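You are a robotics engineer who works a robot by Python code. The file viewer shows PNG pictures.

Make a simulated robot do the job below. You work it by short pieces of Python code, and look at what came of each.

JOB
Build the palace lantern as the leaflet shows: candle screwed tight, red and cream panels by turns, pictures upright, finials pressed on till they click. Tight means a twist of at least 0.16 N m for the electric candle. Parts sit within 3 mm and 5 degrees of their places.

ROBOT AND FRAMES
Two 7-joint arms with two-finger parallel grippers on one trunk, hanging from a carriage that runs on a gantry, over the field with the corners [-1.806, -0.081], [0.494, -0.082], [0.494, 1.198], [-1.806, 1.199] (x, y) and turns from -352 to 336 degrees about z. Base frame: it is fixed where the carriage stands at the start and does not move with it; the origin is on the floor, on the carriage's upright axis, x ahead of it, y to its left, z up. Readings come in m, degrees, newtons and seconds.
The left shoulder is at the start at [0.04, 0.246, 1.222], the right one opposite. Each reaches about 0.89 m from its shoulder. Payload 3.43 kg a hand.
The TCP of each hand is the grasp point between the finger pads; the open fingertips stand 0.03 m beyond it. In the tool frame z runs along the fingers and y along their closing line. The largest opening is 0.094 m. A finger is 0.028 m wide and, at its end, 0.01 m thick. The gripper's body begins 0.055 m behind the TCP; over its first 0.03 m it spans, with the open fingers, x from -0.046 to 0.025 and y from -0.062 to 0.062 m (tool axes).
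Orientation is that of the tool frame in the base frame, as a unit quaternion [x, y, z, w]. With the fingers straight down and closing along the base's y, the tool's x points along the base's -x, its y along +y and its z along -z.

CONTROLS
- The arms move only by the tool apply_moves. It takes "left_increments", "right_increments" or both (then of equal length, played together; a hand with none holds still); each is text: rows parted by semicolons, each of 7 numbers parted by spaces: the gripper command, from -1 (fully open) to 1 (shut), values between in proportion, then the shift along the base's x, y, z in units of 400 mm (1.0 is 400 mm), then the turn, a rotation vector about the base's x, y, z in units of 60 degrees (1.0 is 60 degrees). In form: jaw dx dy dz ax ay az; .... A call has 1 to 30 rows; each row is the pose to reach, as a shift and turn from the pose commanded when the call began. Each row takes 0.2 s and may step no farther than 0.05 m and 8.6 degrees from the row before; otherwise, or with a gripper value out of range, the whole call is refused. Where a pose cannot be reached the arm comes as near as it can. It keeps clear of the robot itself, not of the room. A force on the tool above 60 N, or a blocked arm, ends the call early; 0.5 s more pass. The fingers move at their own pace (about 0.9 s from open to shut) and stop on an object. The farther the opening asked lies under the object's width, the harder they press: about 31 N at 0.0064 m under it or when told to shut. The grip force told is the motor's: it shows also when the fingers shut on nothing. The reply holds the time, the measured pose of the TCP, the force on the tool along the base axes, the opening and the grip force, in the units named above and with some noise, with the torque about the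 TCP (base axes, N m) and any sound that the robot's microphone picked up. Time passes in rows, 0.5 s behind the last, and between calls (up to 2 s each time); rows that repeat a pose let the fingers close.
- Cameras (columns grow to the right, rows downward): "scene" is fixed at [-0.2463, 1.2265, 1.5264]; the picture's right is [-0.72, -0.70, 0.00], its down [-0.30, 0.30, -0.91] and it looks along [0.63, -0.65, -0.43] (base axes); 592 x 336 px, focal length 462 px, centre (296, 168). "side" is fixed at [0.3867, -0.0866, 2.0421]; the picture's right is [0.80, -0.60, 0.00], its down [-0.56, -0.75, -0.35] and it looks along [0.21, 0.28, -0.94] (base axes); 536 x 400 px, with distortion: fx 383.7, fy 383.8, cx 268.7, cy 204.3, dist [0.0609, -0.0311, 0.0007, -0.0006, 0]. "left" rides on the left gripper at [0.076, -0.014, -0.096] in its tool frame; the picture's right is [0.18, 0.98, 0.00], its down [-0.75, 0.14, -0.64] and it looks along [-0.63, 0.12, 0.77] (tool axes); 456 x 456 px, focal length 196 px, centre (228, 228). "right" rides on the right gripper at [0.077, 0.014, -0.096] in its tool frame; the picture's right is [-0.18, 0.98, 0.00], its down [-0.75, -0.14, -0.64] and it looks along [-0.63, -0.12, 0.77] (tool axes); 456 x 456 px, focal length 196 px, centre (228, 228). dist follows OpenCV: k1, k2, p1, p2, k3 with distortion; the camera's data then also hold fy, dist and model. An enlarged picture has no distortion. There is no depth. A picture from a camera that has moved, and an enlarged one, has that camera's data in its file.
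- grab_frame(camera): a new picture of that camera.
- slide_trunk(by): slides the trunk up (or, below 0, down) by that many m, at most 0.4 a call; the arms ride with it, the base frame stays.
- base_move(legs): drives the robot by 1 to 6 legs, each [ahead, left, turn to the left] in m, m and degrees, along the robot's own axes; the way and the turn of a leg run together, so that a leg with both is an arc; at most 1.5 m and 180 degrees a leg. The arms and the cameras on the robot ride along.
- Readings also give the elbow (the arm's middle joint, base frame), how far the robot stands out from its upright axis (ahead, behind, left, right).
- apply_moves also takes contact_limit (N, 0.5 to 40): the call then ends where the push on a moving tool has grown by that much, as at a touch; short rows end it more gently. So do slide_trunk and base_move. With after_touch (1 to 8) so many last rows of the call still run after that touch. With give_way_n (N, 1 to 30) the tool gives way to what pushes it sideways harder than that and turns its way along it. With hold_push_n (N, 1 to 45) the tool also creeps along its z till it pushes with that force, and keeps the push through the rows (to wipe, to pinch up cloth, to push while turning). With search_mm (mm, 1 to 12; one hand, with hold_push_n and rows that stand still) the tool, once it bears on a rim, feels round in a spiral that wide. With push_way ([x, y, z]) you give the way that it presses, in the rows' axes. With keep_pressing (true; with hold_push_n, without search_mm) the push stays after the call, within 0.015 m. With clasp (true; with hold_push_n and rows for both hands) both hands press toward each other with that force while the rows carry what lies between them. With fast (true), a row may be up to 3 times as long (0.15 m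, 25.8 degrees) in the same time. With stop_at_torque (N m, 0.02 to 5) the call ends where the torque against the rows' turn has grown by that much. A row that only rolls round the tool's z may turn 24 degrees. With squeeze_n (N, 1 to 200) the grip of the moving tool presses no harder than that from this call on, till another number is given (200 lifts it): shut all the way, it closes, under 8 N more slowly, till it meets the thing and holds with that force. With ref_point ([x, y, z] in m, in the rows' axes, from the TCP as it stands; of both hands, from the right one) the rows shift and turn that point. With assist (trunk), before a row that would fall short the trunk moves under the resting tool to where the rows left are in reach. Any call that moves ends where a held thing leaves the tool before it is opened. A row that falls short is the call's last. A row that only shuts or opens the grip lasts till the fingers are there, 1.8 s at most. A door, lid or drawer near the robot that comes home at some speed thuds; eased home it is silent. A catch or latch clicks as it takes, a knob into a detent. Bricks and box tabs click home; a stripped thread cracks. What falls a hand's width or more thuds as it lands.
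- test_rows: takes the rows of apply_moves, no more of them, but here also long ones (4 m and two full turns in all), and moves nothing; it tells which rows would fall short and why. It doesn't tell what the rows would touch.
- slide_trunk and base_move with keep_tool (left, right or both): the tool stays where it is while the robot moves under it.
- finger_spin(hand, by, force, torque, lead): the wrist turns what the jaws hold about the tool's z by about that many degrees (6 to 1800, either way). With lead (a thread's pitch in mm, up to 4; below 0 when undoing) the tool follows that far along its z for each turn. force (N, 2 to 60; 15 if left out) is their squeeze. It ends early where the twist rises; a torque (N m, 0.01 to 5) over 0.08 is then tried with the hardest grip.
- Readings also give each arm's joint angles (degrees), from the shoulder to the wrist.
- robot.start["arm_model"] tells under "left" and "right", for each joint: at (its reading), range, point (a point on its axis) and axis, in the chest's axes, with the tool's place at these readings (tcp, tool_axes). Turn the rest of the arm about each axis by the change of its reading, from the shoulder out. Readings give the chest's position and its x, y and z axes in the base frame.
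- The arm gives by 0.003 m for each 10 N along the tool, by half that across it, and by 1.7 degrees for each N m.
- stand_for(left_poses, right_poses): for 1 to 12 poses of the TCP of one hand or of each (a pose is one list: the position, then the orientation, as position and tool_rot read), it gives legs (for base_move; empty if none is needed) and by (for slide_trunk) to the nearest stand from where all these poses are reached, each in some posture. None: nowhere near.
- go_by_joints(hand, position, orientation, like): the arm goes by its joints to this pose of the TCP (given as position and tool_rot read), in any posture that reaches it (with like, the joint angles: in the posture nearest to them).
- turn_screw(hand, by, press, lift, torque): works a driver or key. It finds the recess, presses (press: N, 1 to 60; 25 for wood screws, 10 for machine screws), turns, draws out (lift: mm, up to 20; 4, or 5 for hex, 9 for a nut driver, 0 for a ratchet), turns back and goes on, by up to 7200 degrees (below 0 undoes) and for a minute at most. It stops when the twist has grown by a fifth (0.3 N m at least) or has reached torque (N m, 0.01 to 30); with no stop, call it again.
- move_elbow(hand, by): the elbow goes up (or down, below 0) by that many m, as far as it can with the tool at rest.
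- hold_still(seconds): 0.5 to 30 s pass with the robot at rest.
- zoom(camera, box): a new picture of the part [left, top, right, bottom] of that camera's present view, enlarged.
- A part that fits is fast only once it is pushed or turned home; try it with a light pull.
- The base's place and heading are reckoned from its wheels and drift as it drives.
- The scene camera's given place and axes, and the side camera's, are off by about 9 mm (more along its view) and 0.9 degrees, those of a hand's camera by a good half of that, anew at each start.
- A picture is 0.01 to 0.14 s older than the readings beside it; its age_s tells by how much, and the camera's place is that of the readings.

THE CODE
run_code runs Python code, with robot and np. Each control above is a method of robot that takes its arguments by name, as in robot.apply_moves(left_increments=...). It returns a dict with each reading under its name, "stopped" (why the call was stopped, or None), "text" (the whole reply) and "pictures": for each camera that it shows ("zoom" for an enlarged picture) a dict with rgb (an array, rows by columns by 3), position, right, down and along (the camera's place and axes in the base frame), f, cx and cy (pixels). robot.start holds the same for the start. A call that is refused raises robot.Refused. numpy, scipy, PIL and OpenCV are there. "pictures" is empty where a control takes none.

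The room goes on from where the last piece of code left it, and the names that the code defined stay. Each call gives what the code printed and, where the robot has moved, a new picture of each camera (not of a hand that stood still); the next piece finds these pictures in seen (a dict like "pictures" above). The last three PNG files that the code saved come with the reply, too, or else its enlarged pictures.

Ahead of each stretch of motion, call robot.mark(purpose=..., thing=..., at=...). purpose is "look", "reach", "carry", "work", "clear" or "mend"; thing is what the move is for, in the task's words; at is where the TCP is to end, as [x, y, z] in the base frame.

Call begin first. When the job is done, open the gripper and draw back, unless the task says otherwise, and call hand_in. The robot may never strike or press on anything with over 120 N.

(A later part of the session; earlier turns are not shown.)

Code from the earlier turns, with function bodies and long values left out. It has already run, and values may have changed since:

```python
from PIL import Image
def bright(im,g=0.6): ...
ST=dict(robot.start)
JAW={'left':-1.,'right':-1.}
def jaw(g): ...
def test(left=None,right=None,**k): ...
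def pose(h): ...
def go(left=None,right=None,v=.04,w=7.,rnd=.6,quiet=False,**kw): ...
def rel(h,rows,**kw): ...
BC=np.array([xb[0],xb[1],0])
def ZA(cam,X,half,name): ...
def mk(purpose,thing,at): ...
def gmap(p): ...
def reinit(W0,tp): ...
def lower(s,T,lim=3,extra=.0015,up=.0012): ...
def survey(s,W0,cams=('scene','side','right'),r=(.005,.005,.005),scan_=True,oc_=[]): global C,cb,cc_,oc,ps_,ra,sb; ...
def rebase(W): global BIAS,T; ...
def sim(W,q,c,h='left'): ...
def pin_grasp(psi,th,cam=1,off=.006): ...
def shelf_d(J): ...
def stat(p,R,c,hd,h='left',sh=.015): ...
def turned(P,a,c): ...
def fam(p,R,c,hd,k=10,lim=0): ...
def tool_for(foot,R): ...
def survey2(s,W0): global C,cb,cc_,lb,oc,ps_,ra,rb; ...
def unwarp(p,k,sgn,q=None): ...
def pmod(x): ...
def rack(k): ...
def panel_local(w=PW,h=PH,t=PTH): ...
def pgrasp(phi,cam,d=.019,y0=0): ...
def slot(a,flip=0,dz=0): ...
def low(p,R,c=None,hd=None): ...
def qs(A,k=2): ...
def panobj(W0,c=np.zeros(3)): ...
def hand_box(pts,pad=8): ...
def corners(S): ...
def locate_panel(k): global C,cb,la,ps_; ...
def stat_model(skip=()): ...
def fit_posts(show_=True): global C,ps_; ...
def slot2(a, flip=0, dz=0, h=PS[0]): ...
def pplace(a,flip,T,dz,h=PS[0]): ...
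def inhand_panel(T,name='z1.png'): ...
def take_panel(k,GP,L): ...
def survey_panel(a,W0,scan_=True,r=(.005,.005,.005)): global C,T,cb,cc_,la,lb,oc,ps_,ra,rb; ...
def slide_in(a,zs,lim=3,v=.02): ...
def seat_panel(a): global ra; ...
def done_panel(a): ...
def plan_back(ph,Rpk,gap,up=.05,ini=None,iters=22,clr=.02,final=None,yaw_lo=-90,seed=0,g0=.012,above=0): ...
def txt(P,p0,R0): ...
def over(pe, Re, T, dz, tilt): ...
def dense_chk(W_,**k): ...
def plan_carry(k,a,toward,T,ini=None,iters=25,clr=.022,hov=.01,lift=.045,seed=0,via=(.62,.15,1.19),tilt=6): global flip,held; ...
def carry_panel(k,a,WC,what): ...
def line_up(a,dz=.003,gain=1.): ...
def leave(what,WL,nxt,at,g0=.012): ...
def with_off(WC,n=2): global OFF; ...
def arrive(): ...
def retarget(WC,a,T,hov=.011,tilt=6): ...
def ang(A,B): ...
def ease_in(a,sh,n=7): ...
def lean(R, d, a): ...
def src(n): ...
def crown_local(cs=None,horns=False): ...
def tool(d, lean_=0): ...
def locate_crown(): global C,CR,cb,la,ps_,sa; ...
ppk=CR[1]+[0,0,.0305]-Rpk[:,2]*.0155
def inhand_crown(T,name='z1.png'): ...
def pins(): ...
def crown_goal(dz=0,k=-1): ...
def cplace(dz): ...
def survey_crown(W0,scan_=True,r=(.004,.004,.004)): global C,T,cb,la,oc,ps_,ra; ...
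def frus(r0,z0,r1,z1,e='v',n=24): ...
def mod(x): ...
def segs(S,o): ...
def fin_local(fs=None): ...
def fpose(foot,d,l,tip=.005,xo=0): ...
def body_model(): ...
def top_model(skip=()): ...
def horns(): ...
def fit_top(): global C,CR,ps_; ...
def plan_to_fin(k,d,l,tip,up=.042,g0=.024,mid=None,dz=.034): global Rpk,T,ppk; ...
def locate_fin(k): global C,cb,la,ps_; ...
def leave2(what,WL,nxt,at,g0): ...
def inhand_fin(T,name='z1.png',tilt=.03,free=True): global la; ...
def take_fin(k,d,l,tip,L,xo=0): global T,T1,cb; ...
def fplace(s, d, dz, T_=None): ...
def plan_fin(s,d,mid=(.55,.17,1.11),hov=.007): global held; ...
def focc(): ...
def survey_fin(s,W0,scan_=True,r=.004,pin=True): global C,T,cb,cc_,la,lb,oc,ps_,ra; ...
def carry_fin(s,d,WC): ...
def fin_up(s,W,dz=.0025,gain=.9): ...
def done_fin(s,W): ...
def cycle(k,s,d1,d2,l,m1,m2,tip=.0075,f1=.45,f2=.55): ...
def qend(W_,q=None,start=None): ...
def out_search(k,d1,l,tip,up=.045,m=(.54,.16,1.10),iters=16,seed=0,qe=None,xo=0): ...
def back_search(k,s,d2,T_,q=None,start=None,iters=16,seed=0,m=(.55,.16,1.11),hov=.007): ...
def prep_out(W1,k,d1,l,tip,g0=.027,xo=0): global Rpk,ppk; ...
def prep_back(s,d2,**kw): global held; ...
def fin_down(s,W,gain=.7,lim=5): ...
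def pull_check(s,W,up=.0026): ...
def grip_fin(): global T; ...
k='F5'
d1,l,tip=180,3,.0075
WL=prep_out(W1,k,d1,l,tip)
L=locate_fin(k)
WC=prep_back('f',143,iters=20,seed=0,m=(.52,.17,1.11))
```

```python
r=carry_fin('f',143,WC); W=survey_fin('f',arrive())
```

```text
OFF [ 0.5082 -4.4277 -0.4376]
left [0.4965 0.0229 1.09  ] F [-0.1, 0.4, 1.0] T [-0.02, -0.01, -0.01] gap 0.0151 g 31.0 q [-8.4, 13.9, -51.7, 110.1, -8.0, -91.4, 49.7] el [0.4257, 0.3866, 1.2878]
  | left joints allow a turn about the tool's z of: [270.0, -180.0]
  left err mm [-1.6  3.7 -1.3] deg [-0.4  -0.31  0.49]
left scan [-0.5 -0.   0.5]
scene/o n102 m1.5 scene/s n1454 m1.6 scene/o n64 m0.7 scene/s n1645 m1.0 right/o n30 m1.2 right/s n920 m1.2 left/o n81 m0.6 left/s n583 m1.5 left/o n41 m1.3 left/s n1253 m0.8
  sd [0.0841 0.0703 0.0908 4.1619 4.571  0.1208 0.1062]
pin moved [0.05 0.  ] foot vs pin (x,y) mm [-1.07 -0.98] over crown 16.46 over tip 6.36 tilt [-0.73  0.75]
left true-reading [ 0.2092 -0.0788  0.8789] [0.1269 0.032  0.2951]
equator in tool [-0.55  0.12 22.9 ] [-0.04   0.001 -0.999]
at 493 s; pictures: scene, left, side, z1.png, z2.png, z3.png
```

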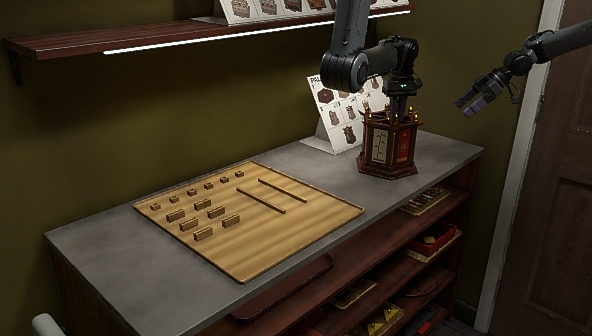

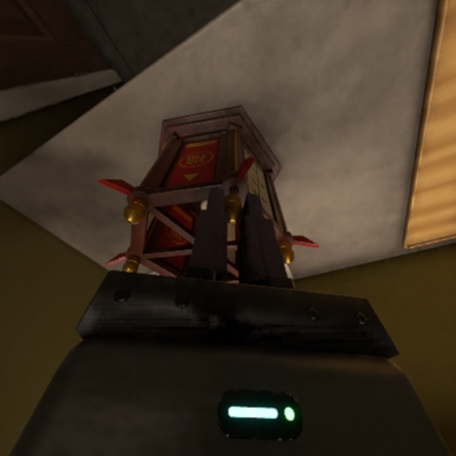

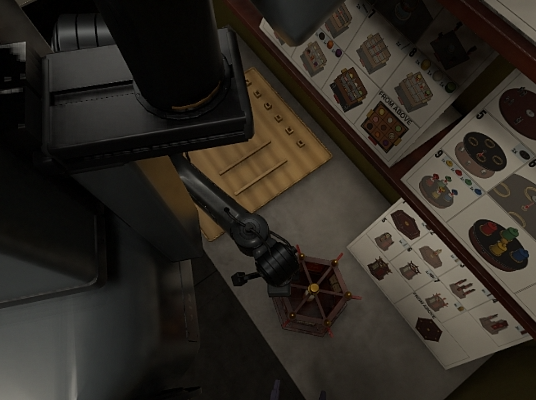

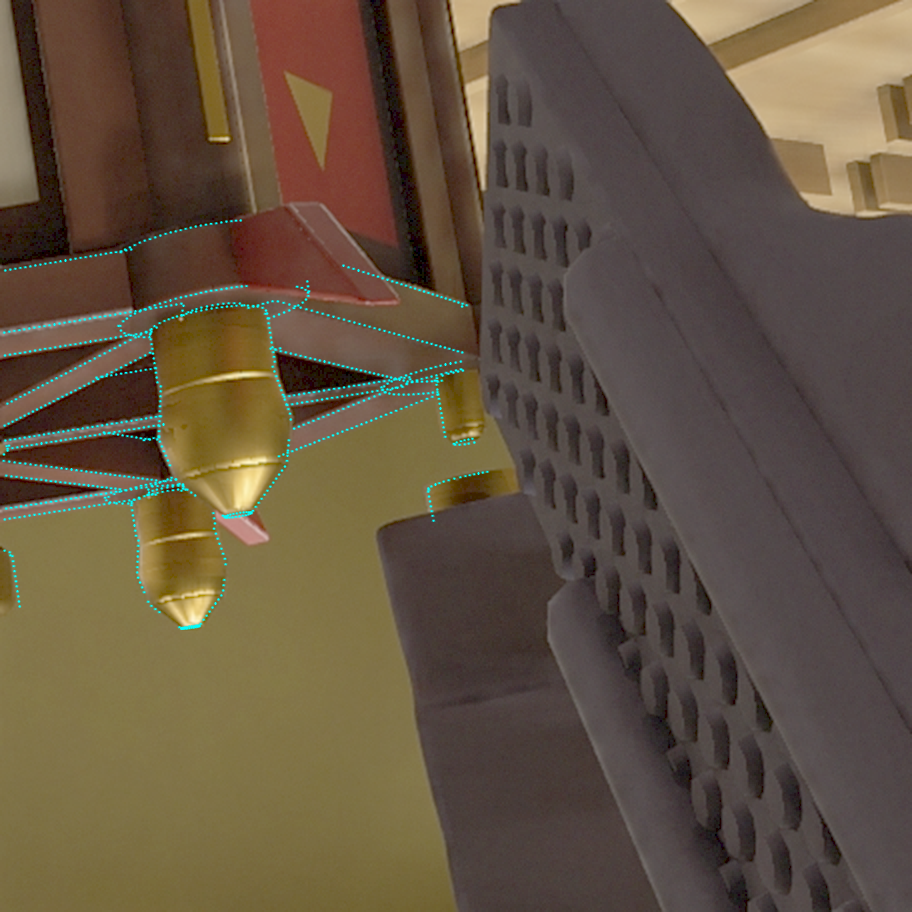

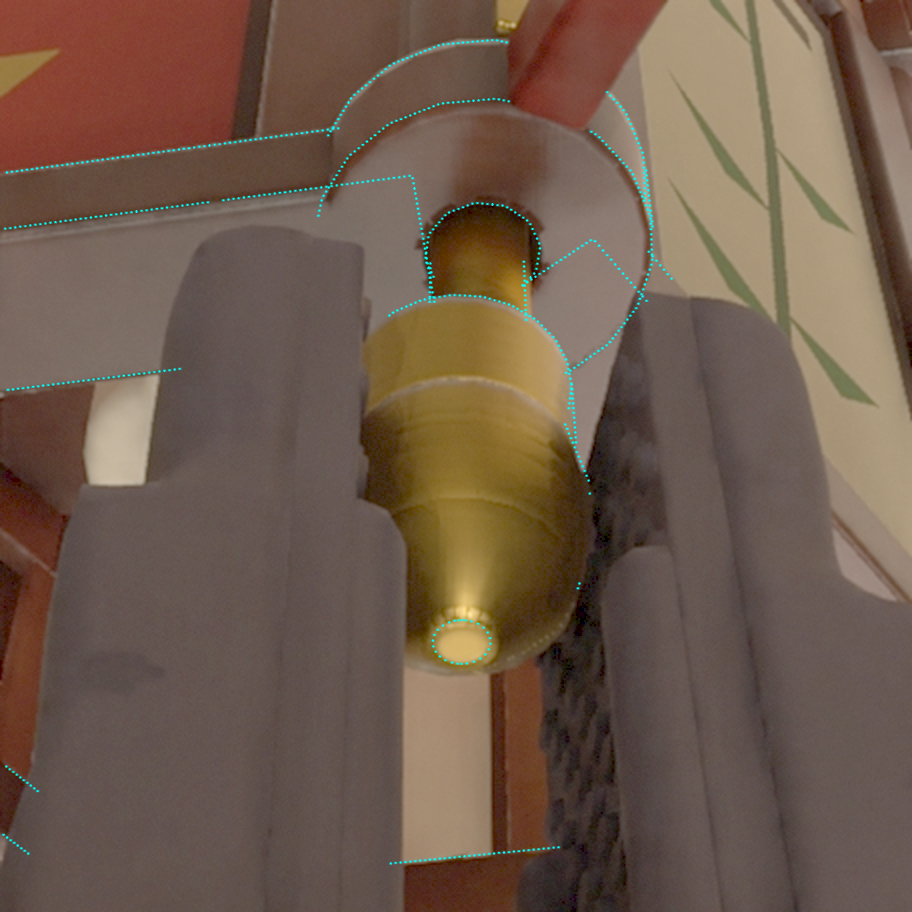

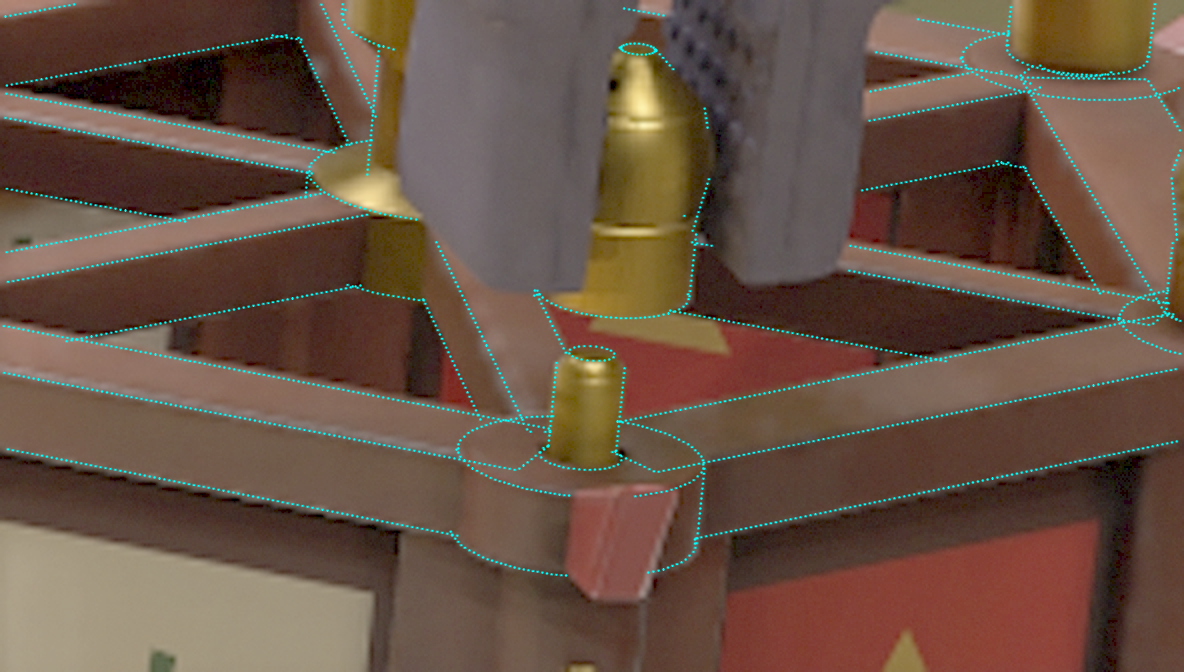

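```python
W=fin_up('f',W,.0024,.9)
```

```text
left [0.4975 0.0226 1.0877] F [0.4, -0.2, -0.5] T [-0.02, 0.0, 0.02] gap 0.0151 g 30.6 q [-8.4, 14.0, -51.5, 109.6, -8.0, -90.8, 49.6] el [0.4257, 0.3866, 1.2878]
  | left joints allow a turn about the tool's z of: [270.0, -190.0]
left scan [ 0.5  -0.    0.25]
scene/o n94 m1.0 scene/s n1416 m1.6 scene/o n54 m0.6 scene/s n1626 m1.0 right/o n28 m0.9 right/s n916 m1.1 left/o n85 m0.7 left/s n509 m1.5 left/o n42 m1.2 left/s n1224 m0.9
  sd [0.0785 0.0719 0.0834 3.7688 4.6181 0.1158 0.1277]
pin moved [ 0.04 -0.08] foot vs pin (x,y) mm [0.39 0.24] over crown 12.89 over tip 2.79 tilt [-1.08  0.73]
left true-reading [ 0.6001  1.4275 -0.3228] [ 0.1676 -0.0509  0.3256]
equator in tool [-0.58  0.08 22.97] [-0.037 -0.003 -0.999]
at 494 s; pictures: scene, left, side, z1.png, z2.png, z3.png
```

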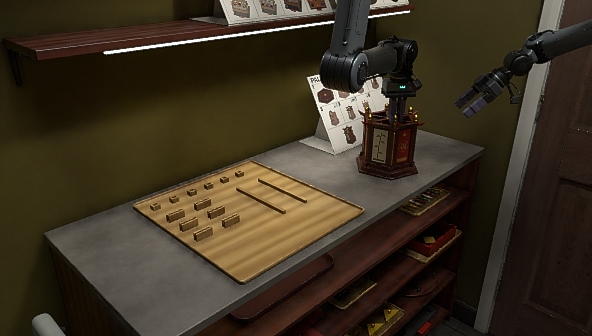

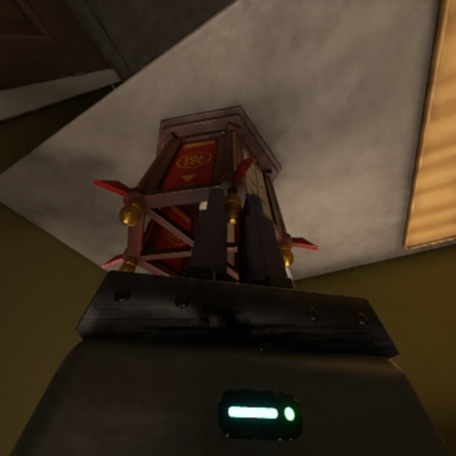

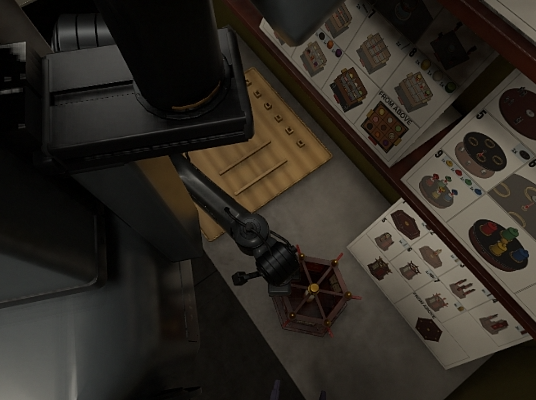

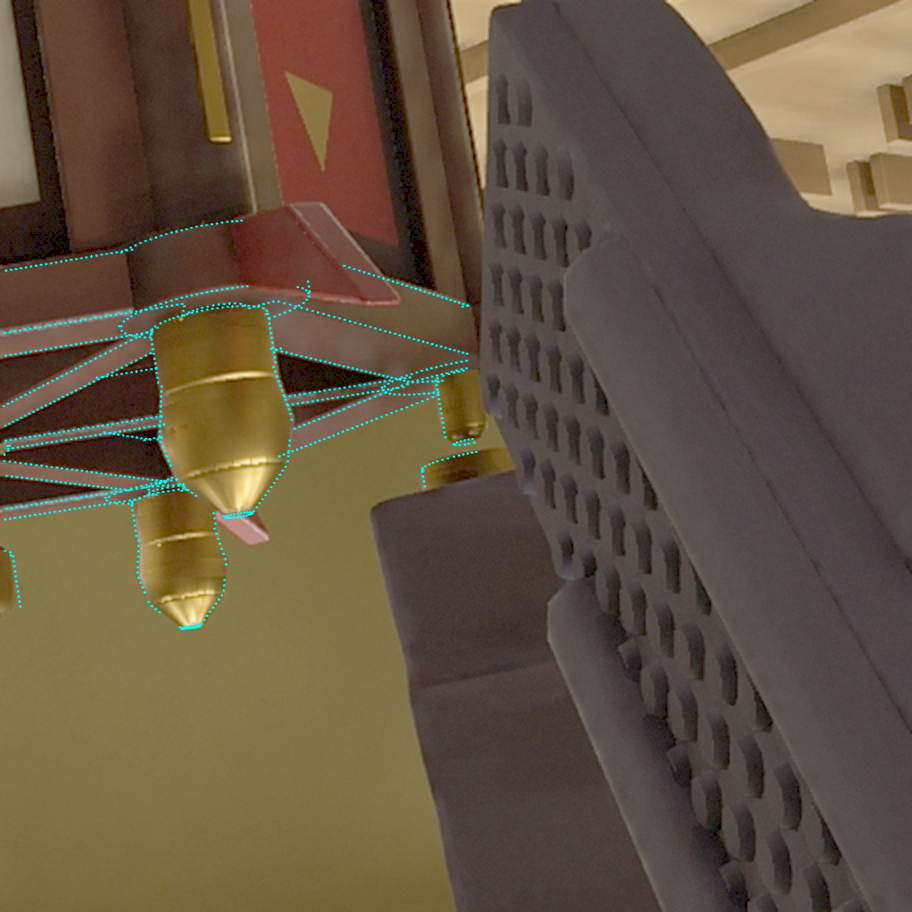

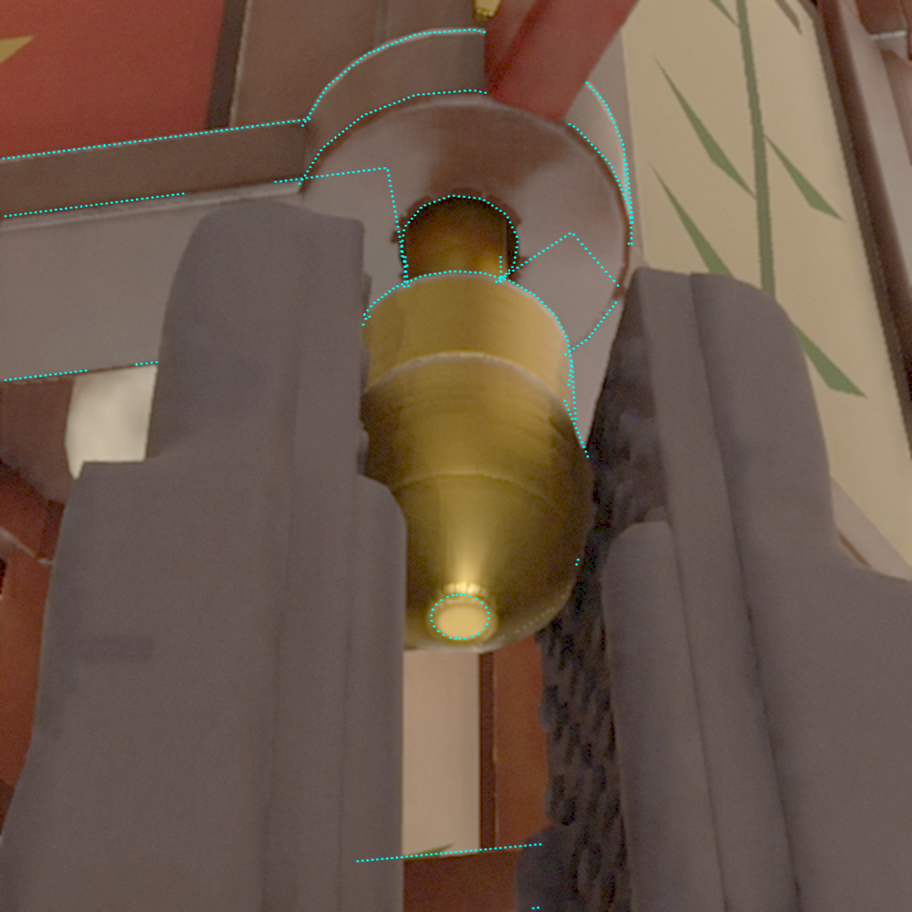

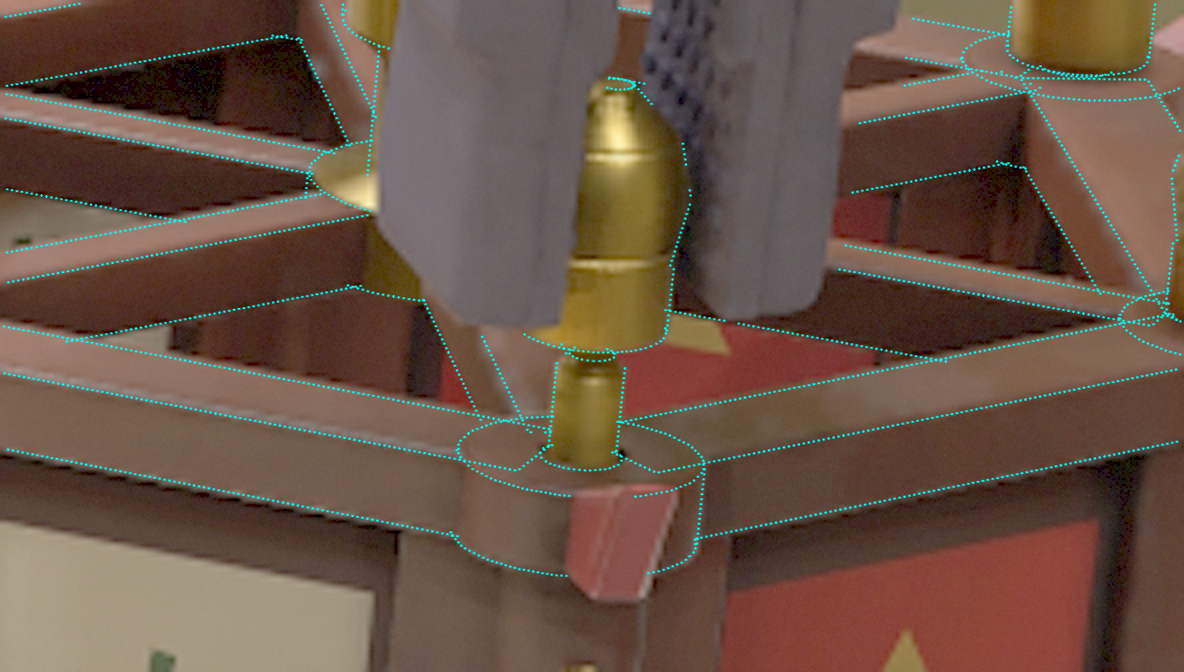

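```python
W=fin_down('f',W,gain=.5)
```

```text
STOPPED stopped in row 10 (left hand): the force on the tool changed by as much as was asked; the commanded pose now lies on the row's line, as far along as the tool got
left [0.4978 0.0235 1.0745] F [0.1, -0.5, -0.8] T [0.04, -0.04, -0.01] gap 0.0151 g 31.3 q [-7.9, 14.2, -52.1, 107.6, -7.7, -89.0, 50.0] el [0.4283, 0.3884, 1.2888]
  | left joints allow a turn about the tool's z of: [280.0, -190.0]
  | heard: snap
  | stopped in row 10 (left hand): the force on the tool changed by as much as was asked; the commanded pose now lies on the row's line, as far along as the tool got
moved [  0.3   0.9 -13.2] of 12.890530486371121
left scan [ 0.5 -1.   0.5]
scene/o n60 m1.0 scene/s n1277 m1.6 scene/o n33 m0.5 scene/s n1562 m0.9 right/o n11 m1.7 right/s n910 m1.3 left/o n79 m0.7 left/s n404 m0.9 left/o n39 m0.8 left/s n1170 m1.0
  sd [0.0802 0.0737 0.0897 3.942  4.5056 0.3    0.3   ]
pin moved [0. 0.] foot vs pin (x,y) mm [0.01 0.2 ] over crown 1.26 over tip -8.84 tilt [-1.53  0.52]
left true-reading [-0.0614  0.2386  0.7749] [-0.0897 -0.2562  0.6619]
equator in tool [-0.33  0.12 22.5 ] [-0.035 -0.009 -0.999]
at 497 s; pictures: scene, left, side, z1.png, z2.png, z3.png
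```

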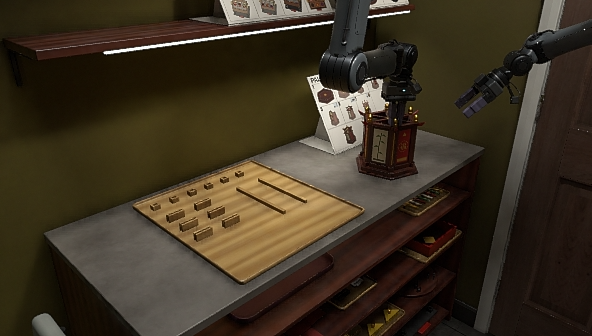

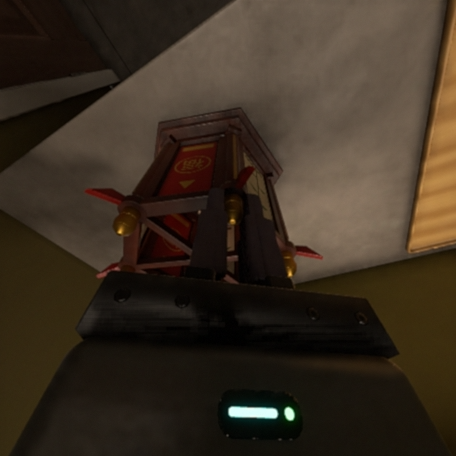

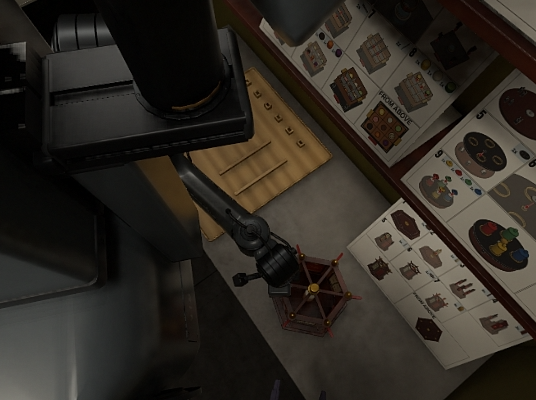

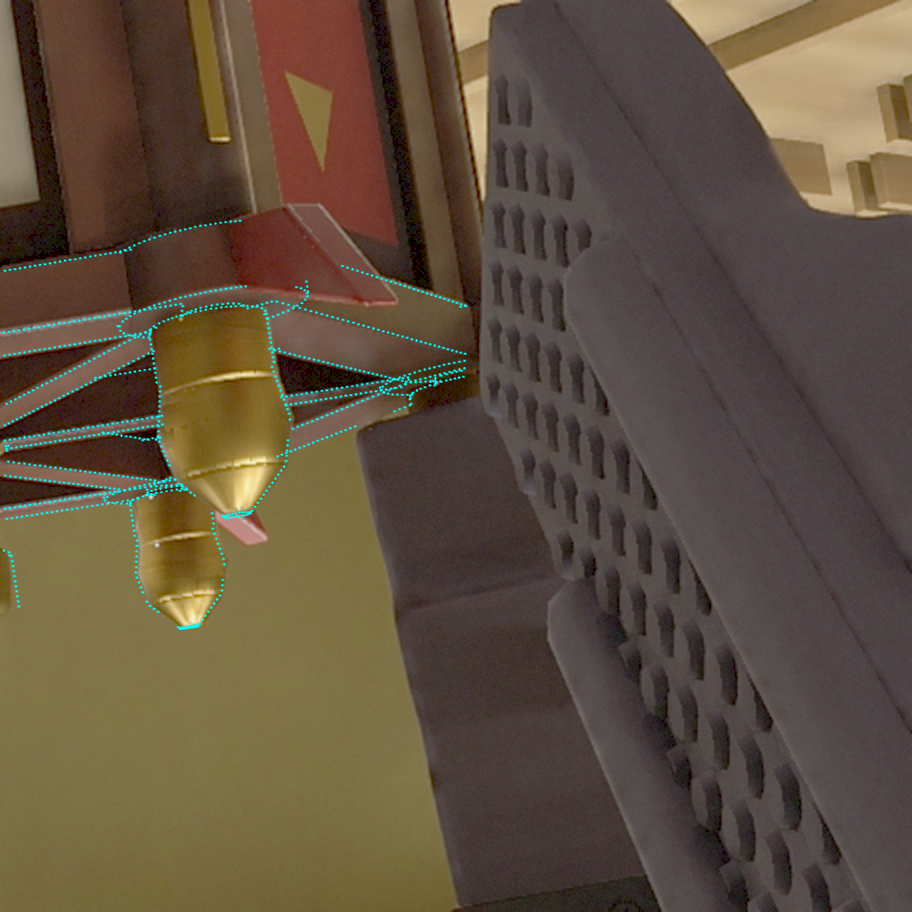

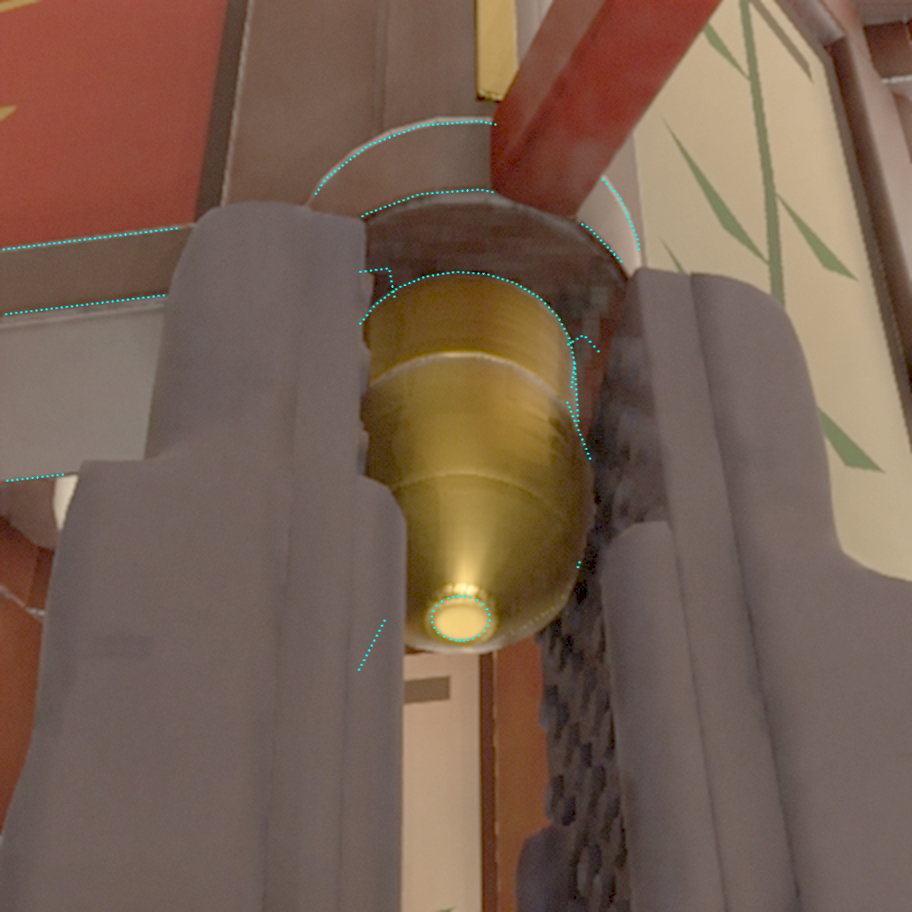

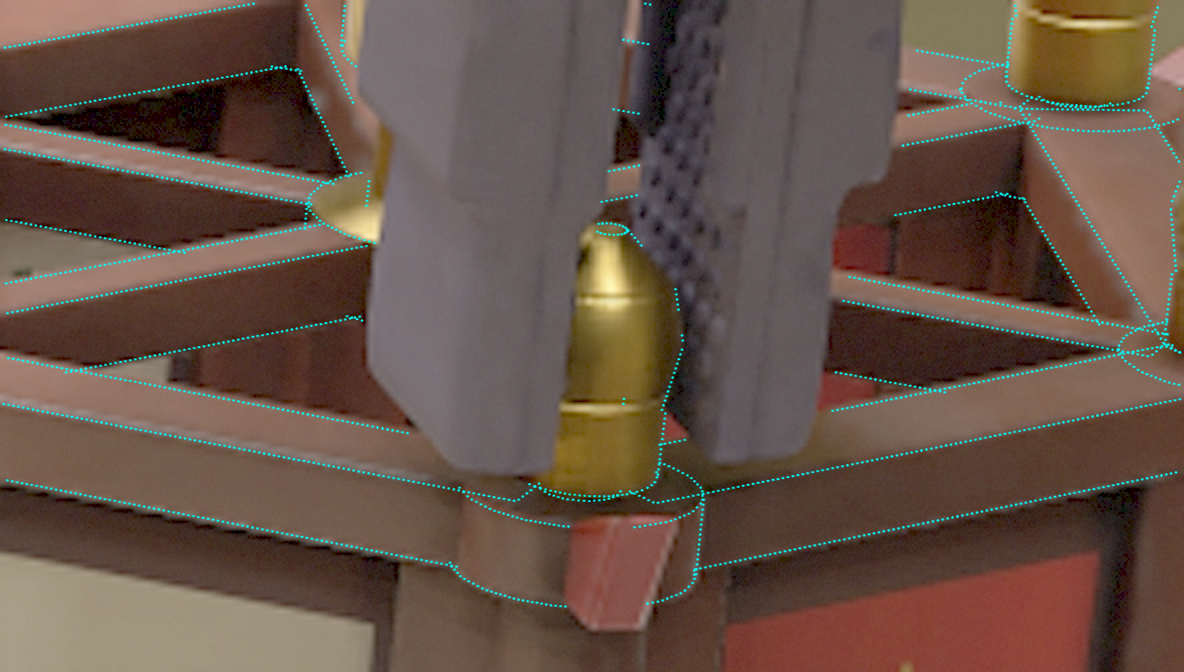

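```python
ok=pull_check('f',W,up=.0022);print(ok)
```

```text
left [0.4972 0.0238 1.0787] F [0.7, -0.4, -2.9] T [0.0, -0.01, -0.03] gap 0.0151 g 30.9 q [-8.1, 14.1, -51.9, 108.0, -7.8, -89.4, 49.7] el [0.4267, 0.3869, 1.2899]
  | left joints allow a turn about the tool's z of: [280.0, -190.0]
pull: moved [-0.6  0.3  4.2] mean force [0.03, 0.02, -2.98]
left [0.4984 0.022  1.0766] F [0.0, -0.6, -1.0] T [0.05, -0.03, 0.01] gap 0.0151 g 31.1 q [-8.0, 14.2, -51.9, 107.6, -7.7, -88.9, 49.8] el [0.4267, 0.3869, 1.2899]
  | left joints allow a turn about the tool's z of: [280.0, -190.0]
back: moved [ 0.6 -1.5  2.1] mean force [0.31, -0.1, -1.3]
True
at 498 s; pictures: scene, side, z1.png
```

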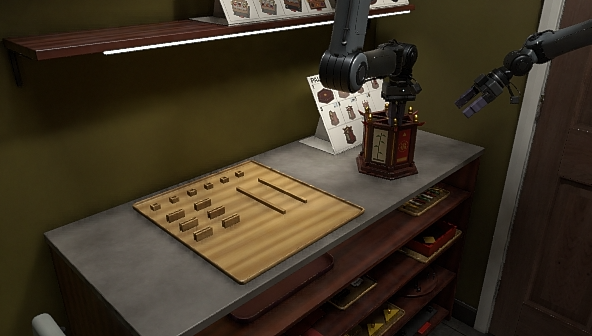

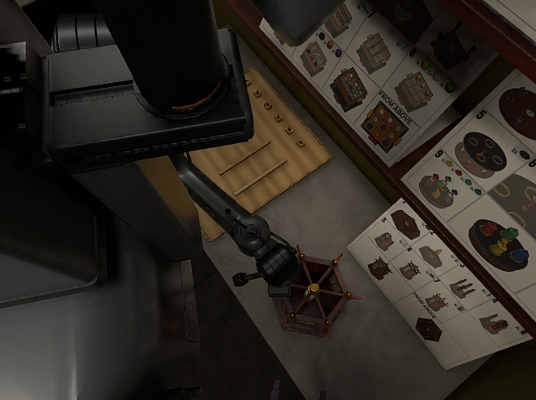

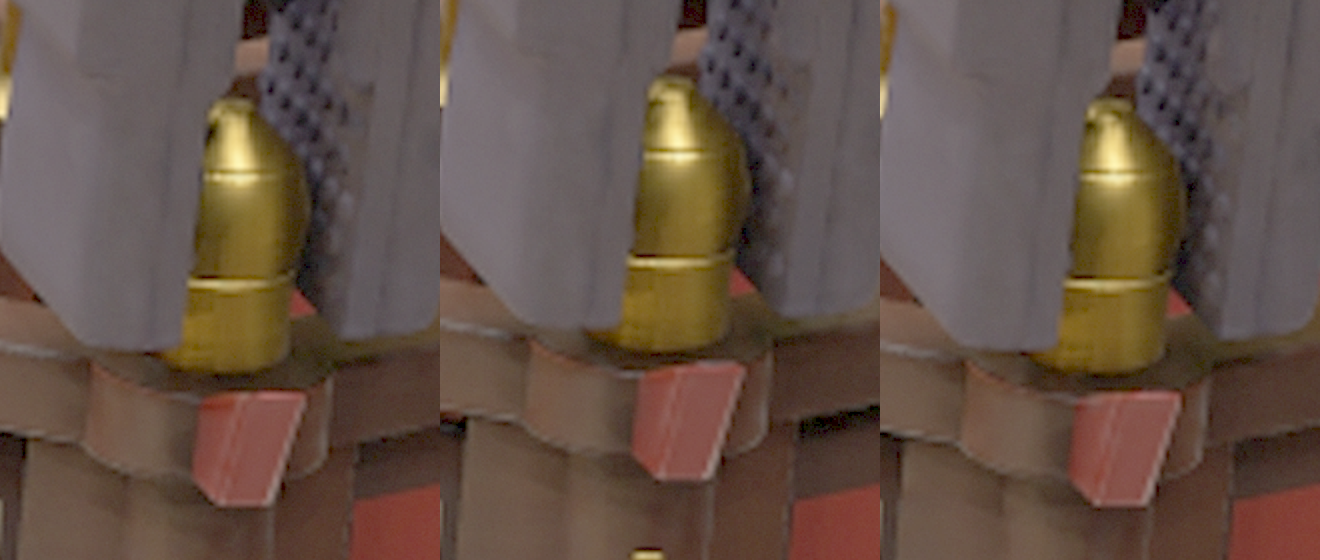

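```python
done_fin('f',W)
p,R=pose('left')
WL=[(p+[0,0,.045],R,jaw(.027)),(np.array([.44,.13,1.125]),tool(150,8),-1)]
j0=JAW['left'];JAW['left']=jaw(.027);qend([a[:2] for a in WL]);A=dense_chk(WL,lim=.04);ok=test(left=WL,w=7.5);JAW['left']=j0
```

```text
margin 15 q1min -10 q2min 14 q4max 129 q6min -95 end [ -2.  39. -75. 129.  -6. -89.  80.] rows 7
left n 21 ik err 0.0002 min margin 15 q end [ -2.  39. -75. 129.  -6. -89.  80.] el [0.51 0.49 1.34]
   clear: fing-Nf 5.4@0, fing-crown 9.4@0, fing-Sf 10.4@2, fing-W103 21.3@0, fing-W163 21.3@0
7 rows: every row is in reach
at 498 s; pictures: scene, side
```

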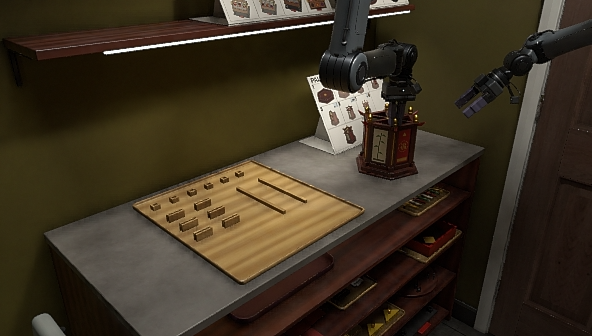

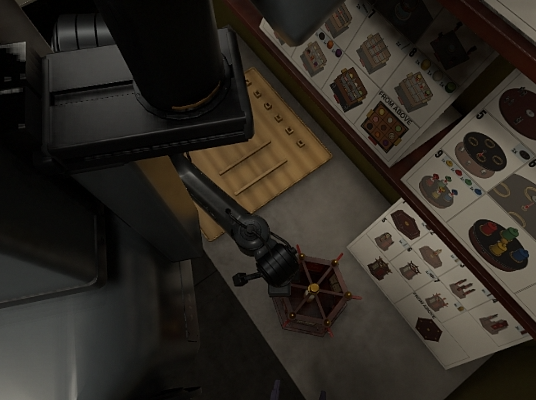

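```python
WL=[(p+[0,0,.045],R,jaw(.027)),(np.array([.55,.22,1.115]),tool(143,10),-1)]
j0=JAW['left'];JAW['left']=jaw(.027);qend([a[:2] for a in WL]);A=dense_chk(WL,lim=.05);ok=test(left=WL,w=7.5);JAW['left']=j0
```

```text
margin 12 q1min -44 q2min 14 q4max 132 q6min -94 end [-44.  18. -10. 132. -16. -74.  24.] rows 9
left n 27 ik err 0.0001 min margin 13 q end [-44.  18. -10. 131. -17. -74.  25.] el [0.28 0.5  1.37]
   clear: fing-Nf 4.5@3, fing-crown 9.7@0, fing-Sf 10.4@1, fing-W103 21.6@0, fing-W163 21.6@0, fing-Sa 41.9@3, fing-Na 42.0@6, fing-Se 42.6@0, fing-Ne 43.7@0, fing-W223 45.2@0, fing-W43 45.4@0
9 rows: every row is in reach
at 498 s; pictures: scene, side
```

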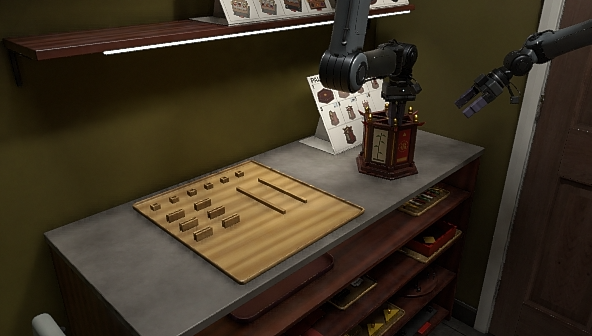

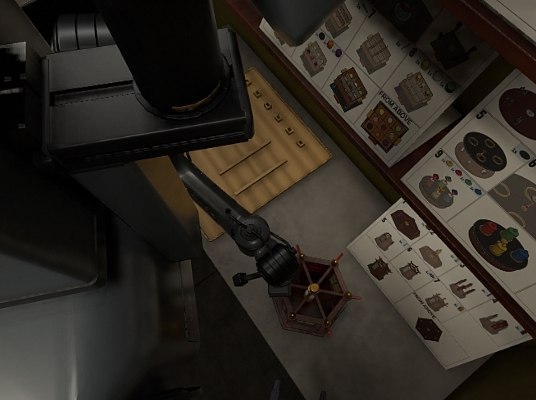

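```python
WL=[(p+[0,0,.047],R,jaw(.027)),(np.array([.55,.22,1.115]),tool(143,8),-1)]
mk('clear','finial',WL[-1][0]);r=rel('left',[(jaw(.027),)]);assert ST['left_finger_gap']>.024
r=go(left=WL,w=7.5)
fit_top()
```

```text
left [0.4985 0.022  1.0766] F [0.1, -0.3, -0.4] T [0.01, 0.01, 0.03] gap 0.0271 g 0.1 q [-8.0, 14.2, -52.0, 107.6, -7.7, -88.9, 49.8] el [0.4267, 0.3869, 1.2899]
  | left joints allow a turn about the tool's z of: [280.0, -190.0]
left [0.5496 0.2181 1.1137] F [0.3, 0.3, -0.2] T [0.0, 0.01, 0.03] gap 0.0935 g 0.1 q [-44.3, 11.6, -7.6, 131.1, -13.8, -77.9, 15.0] el [0.264, 0.4693, 1.3615]
  | left joints allow a turn about the tool's z of: [290.0, -190.0]
  left err mm [-2.1 -0.3 -0.8] deg [ 0.13  0.57 -0.65]
crown vs goal [-0.41  0.1   0.66] [-0.1  -0.02 -0.14]
b finial off socket [-0.3  0.3] over crown 1.1 | a finial off socket [-0.   0.3] over crown 1.1 | f finial off socket [ 0.1 -0.4] over crown 1.3 | e finial off socket [ 0.2 -0.2] over crown 1.2 | d finial off socket [-0.   0.1] over crown 1.2 | c finial off socket [-0.2  0.8] over crown 1.2 |
at 501 s; pictures: scene, left, side, z1.png, z2.png, z3.png
```

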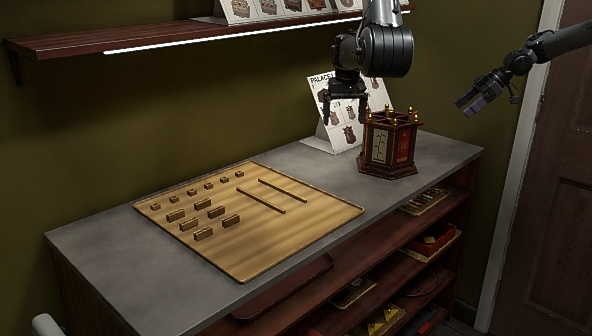

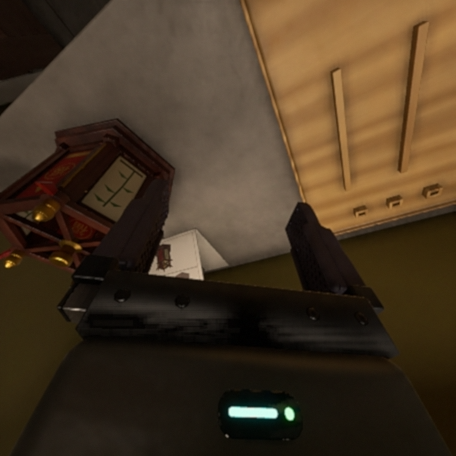

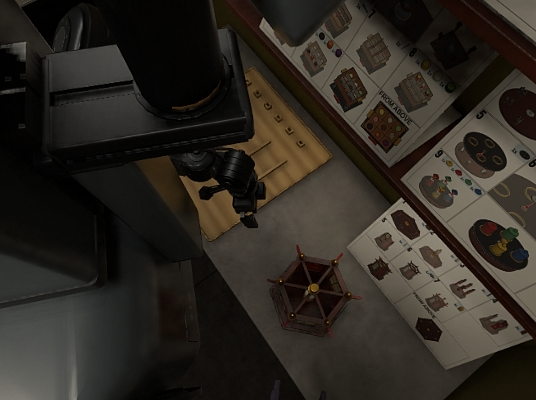

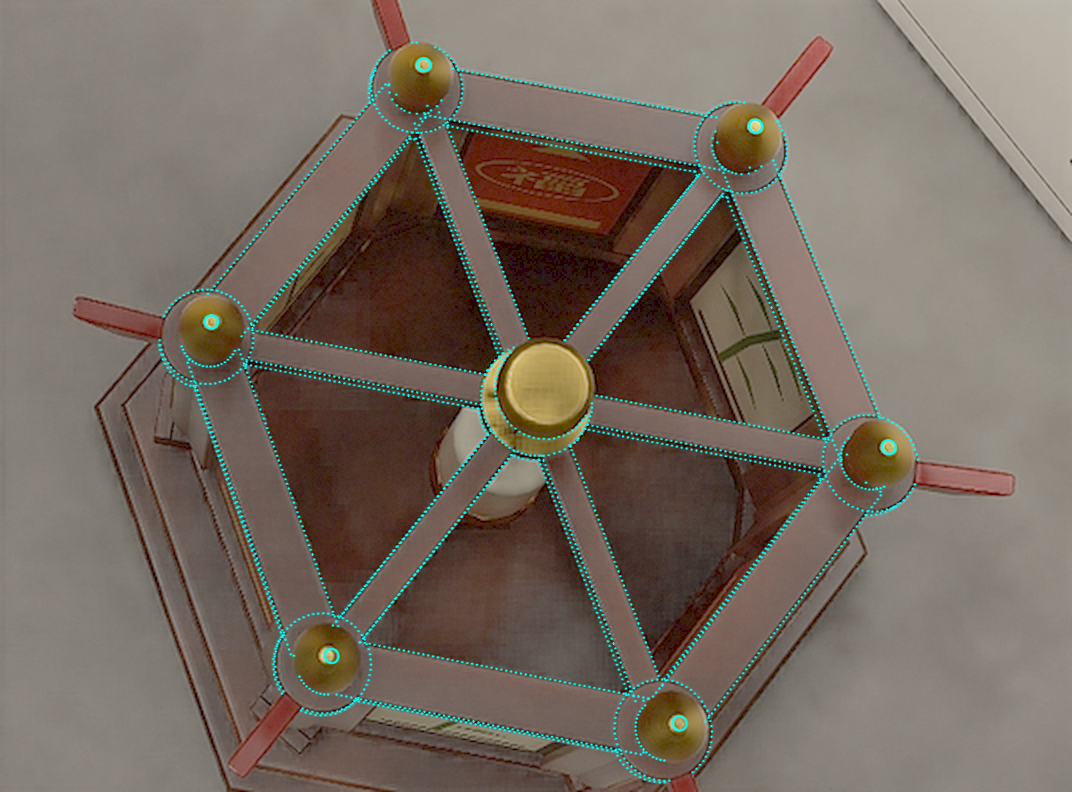

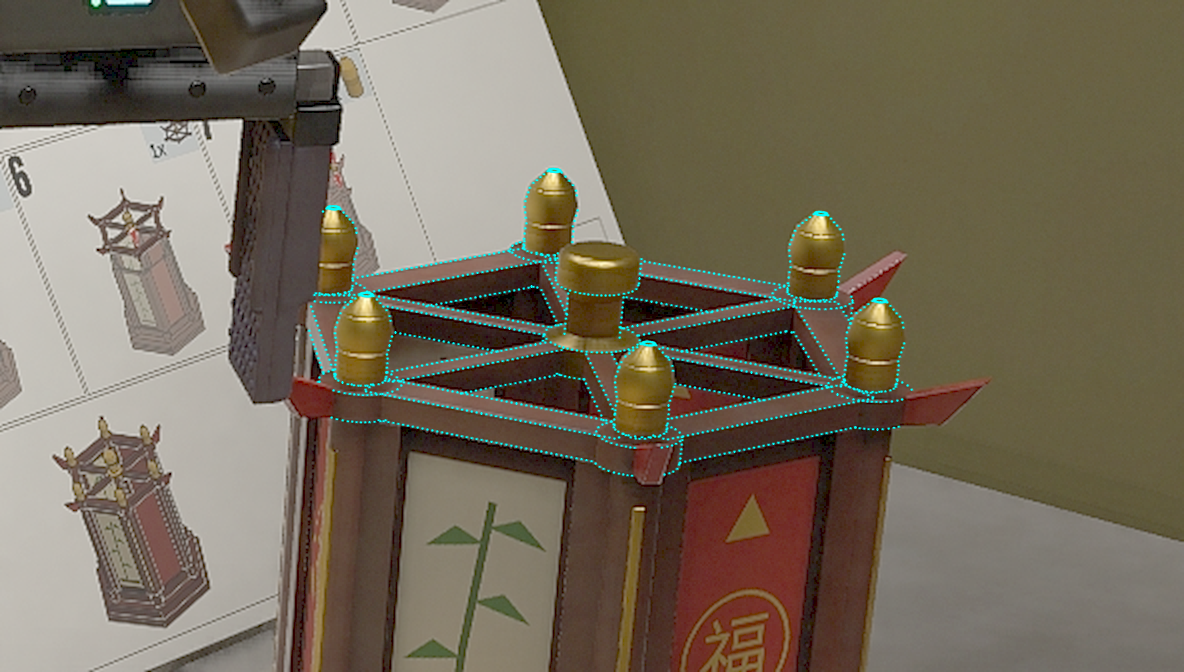

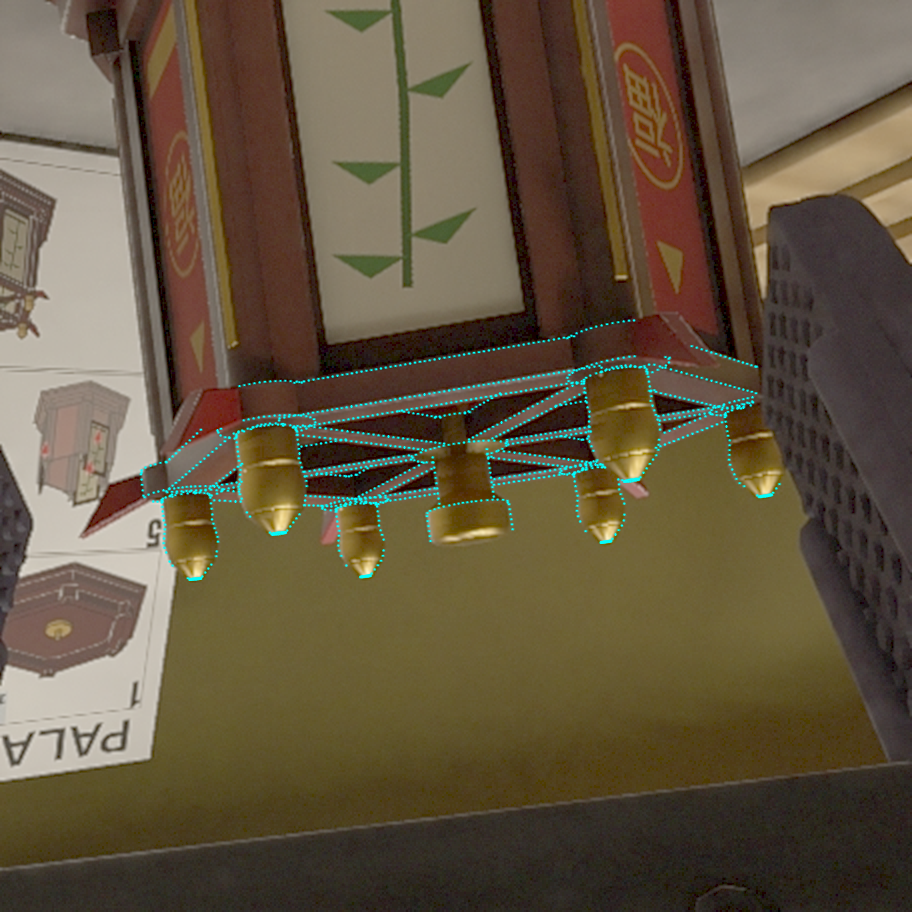

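```python
a=ZA('scene',np.r_[BC[:2],.955],48,'z1.png');Image.fromarray(bright(a['rgb'],.5)).save('z1.png')
a=robot.zoom(camera='side',box=[340,190,536,380])['pictures']['zoom'];Image.fromarray(bright(a['rgb'],.6)).save('z2.png')
a=ZA('right',np.r_[BC[:2],.94],80,'z3.png');Image.fromarray(bright(a['rgb'][::-1,::-1].copy(),.45)).save('z3.png')
print(ST['right_finger_gap'],ST['left_finger_gap'])
```

```text
0.0917 0.0935
at 501 s; pictures: z1.png, z2.png, z3.png
```

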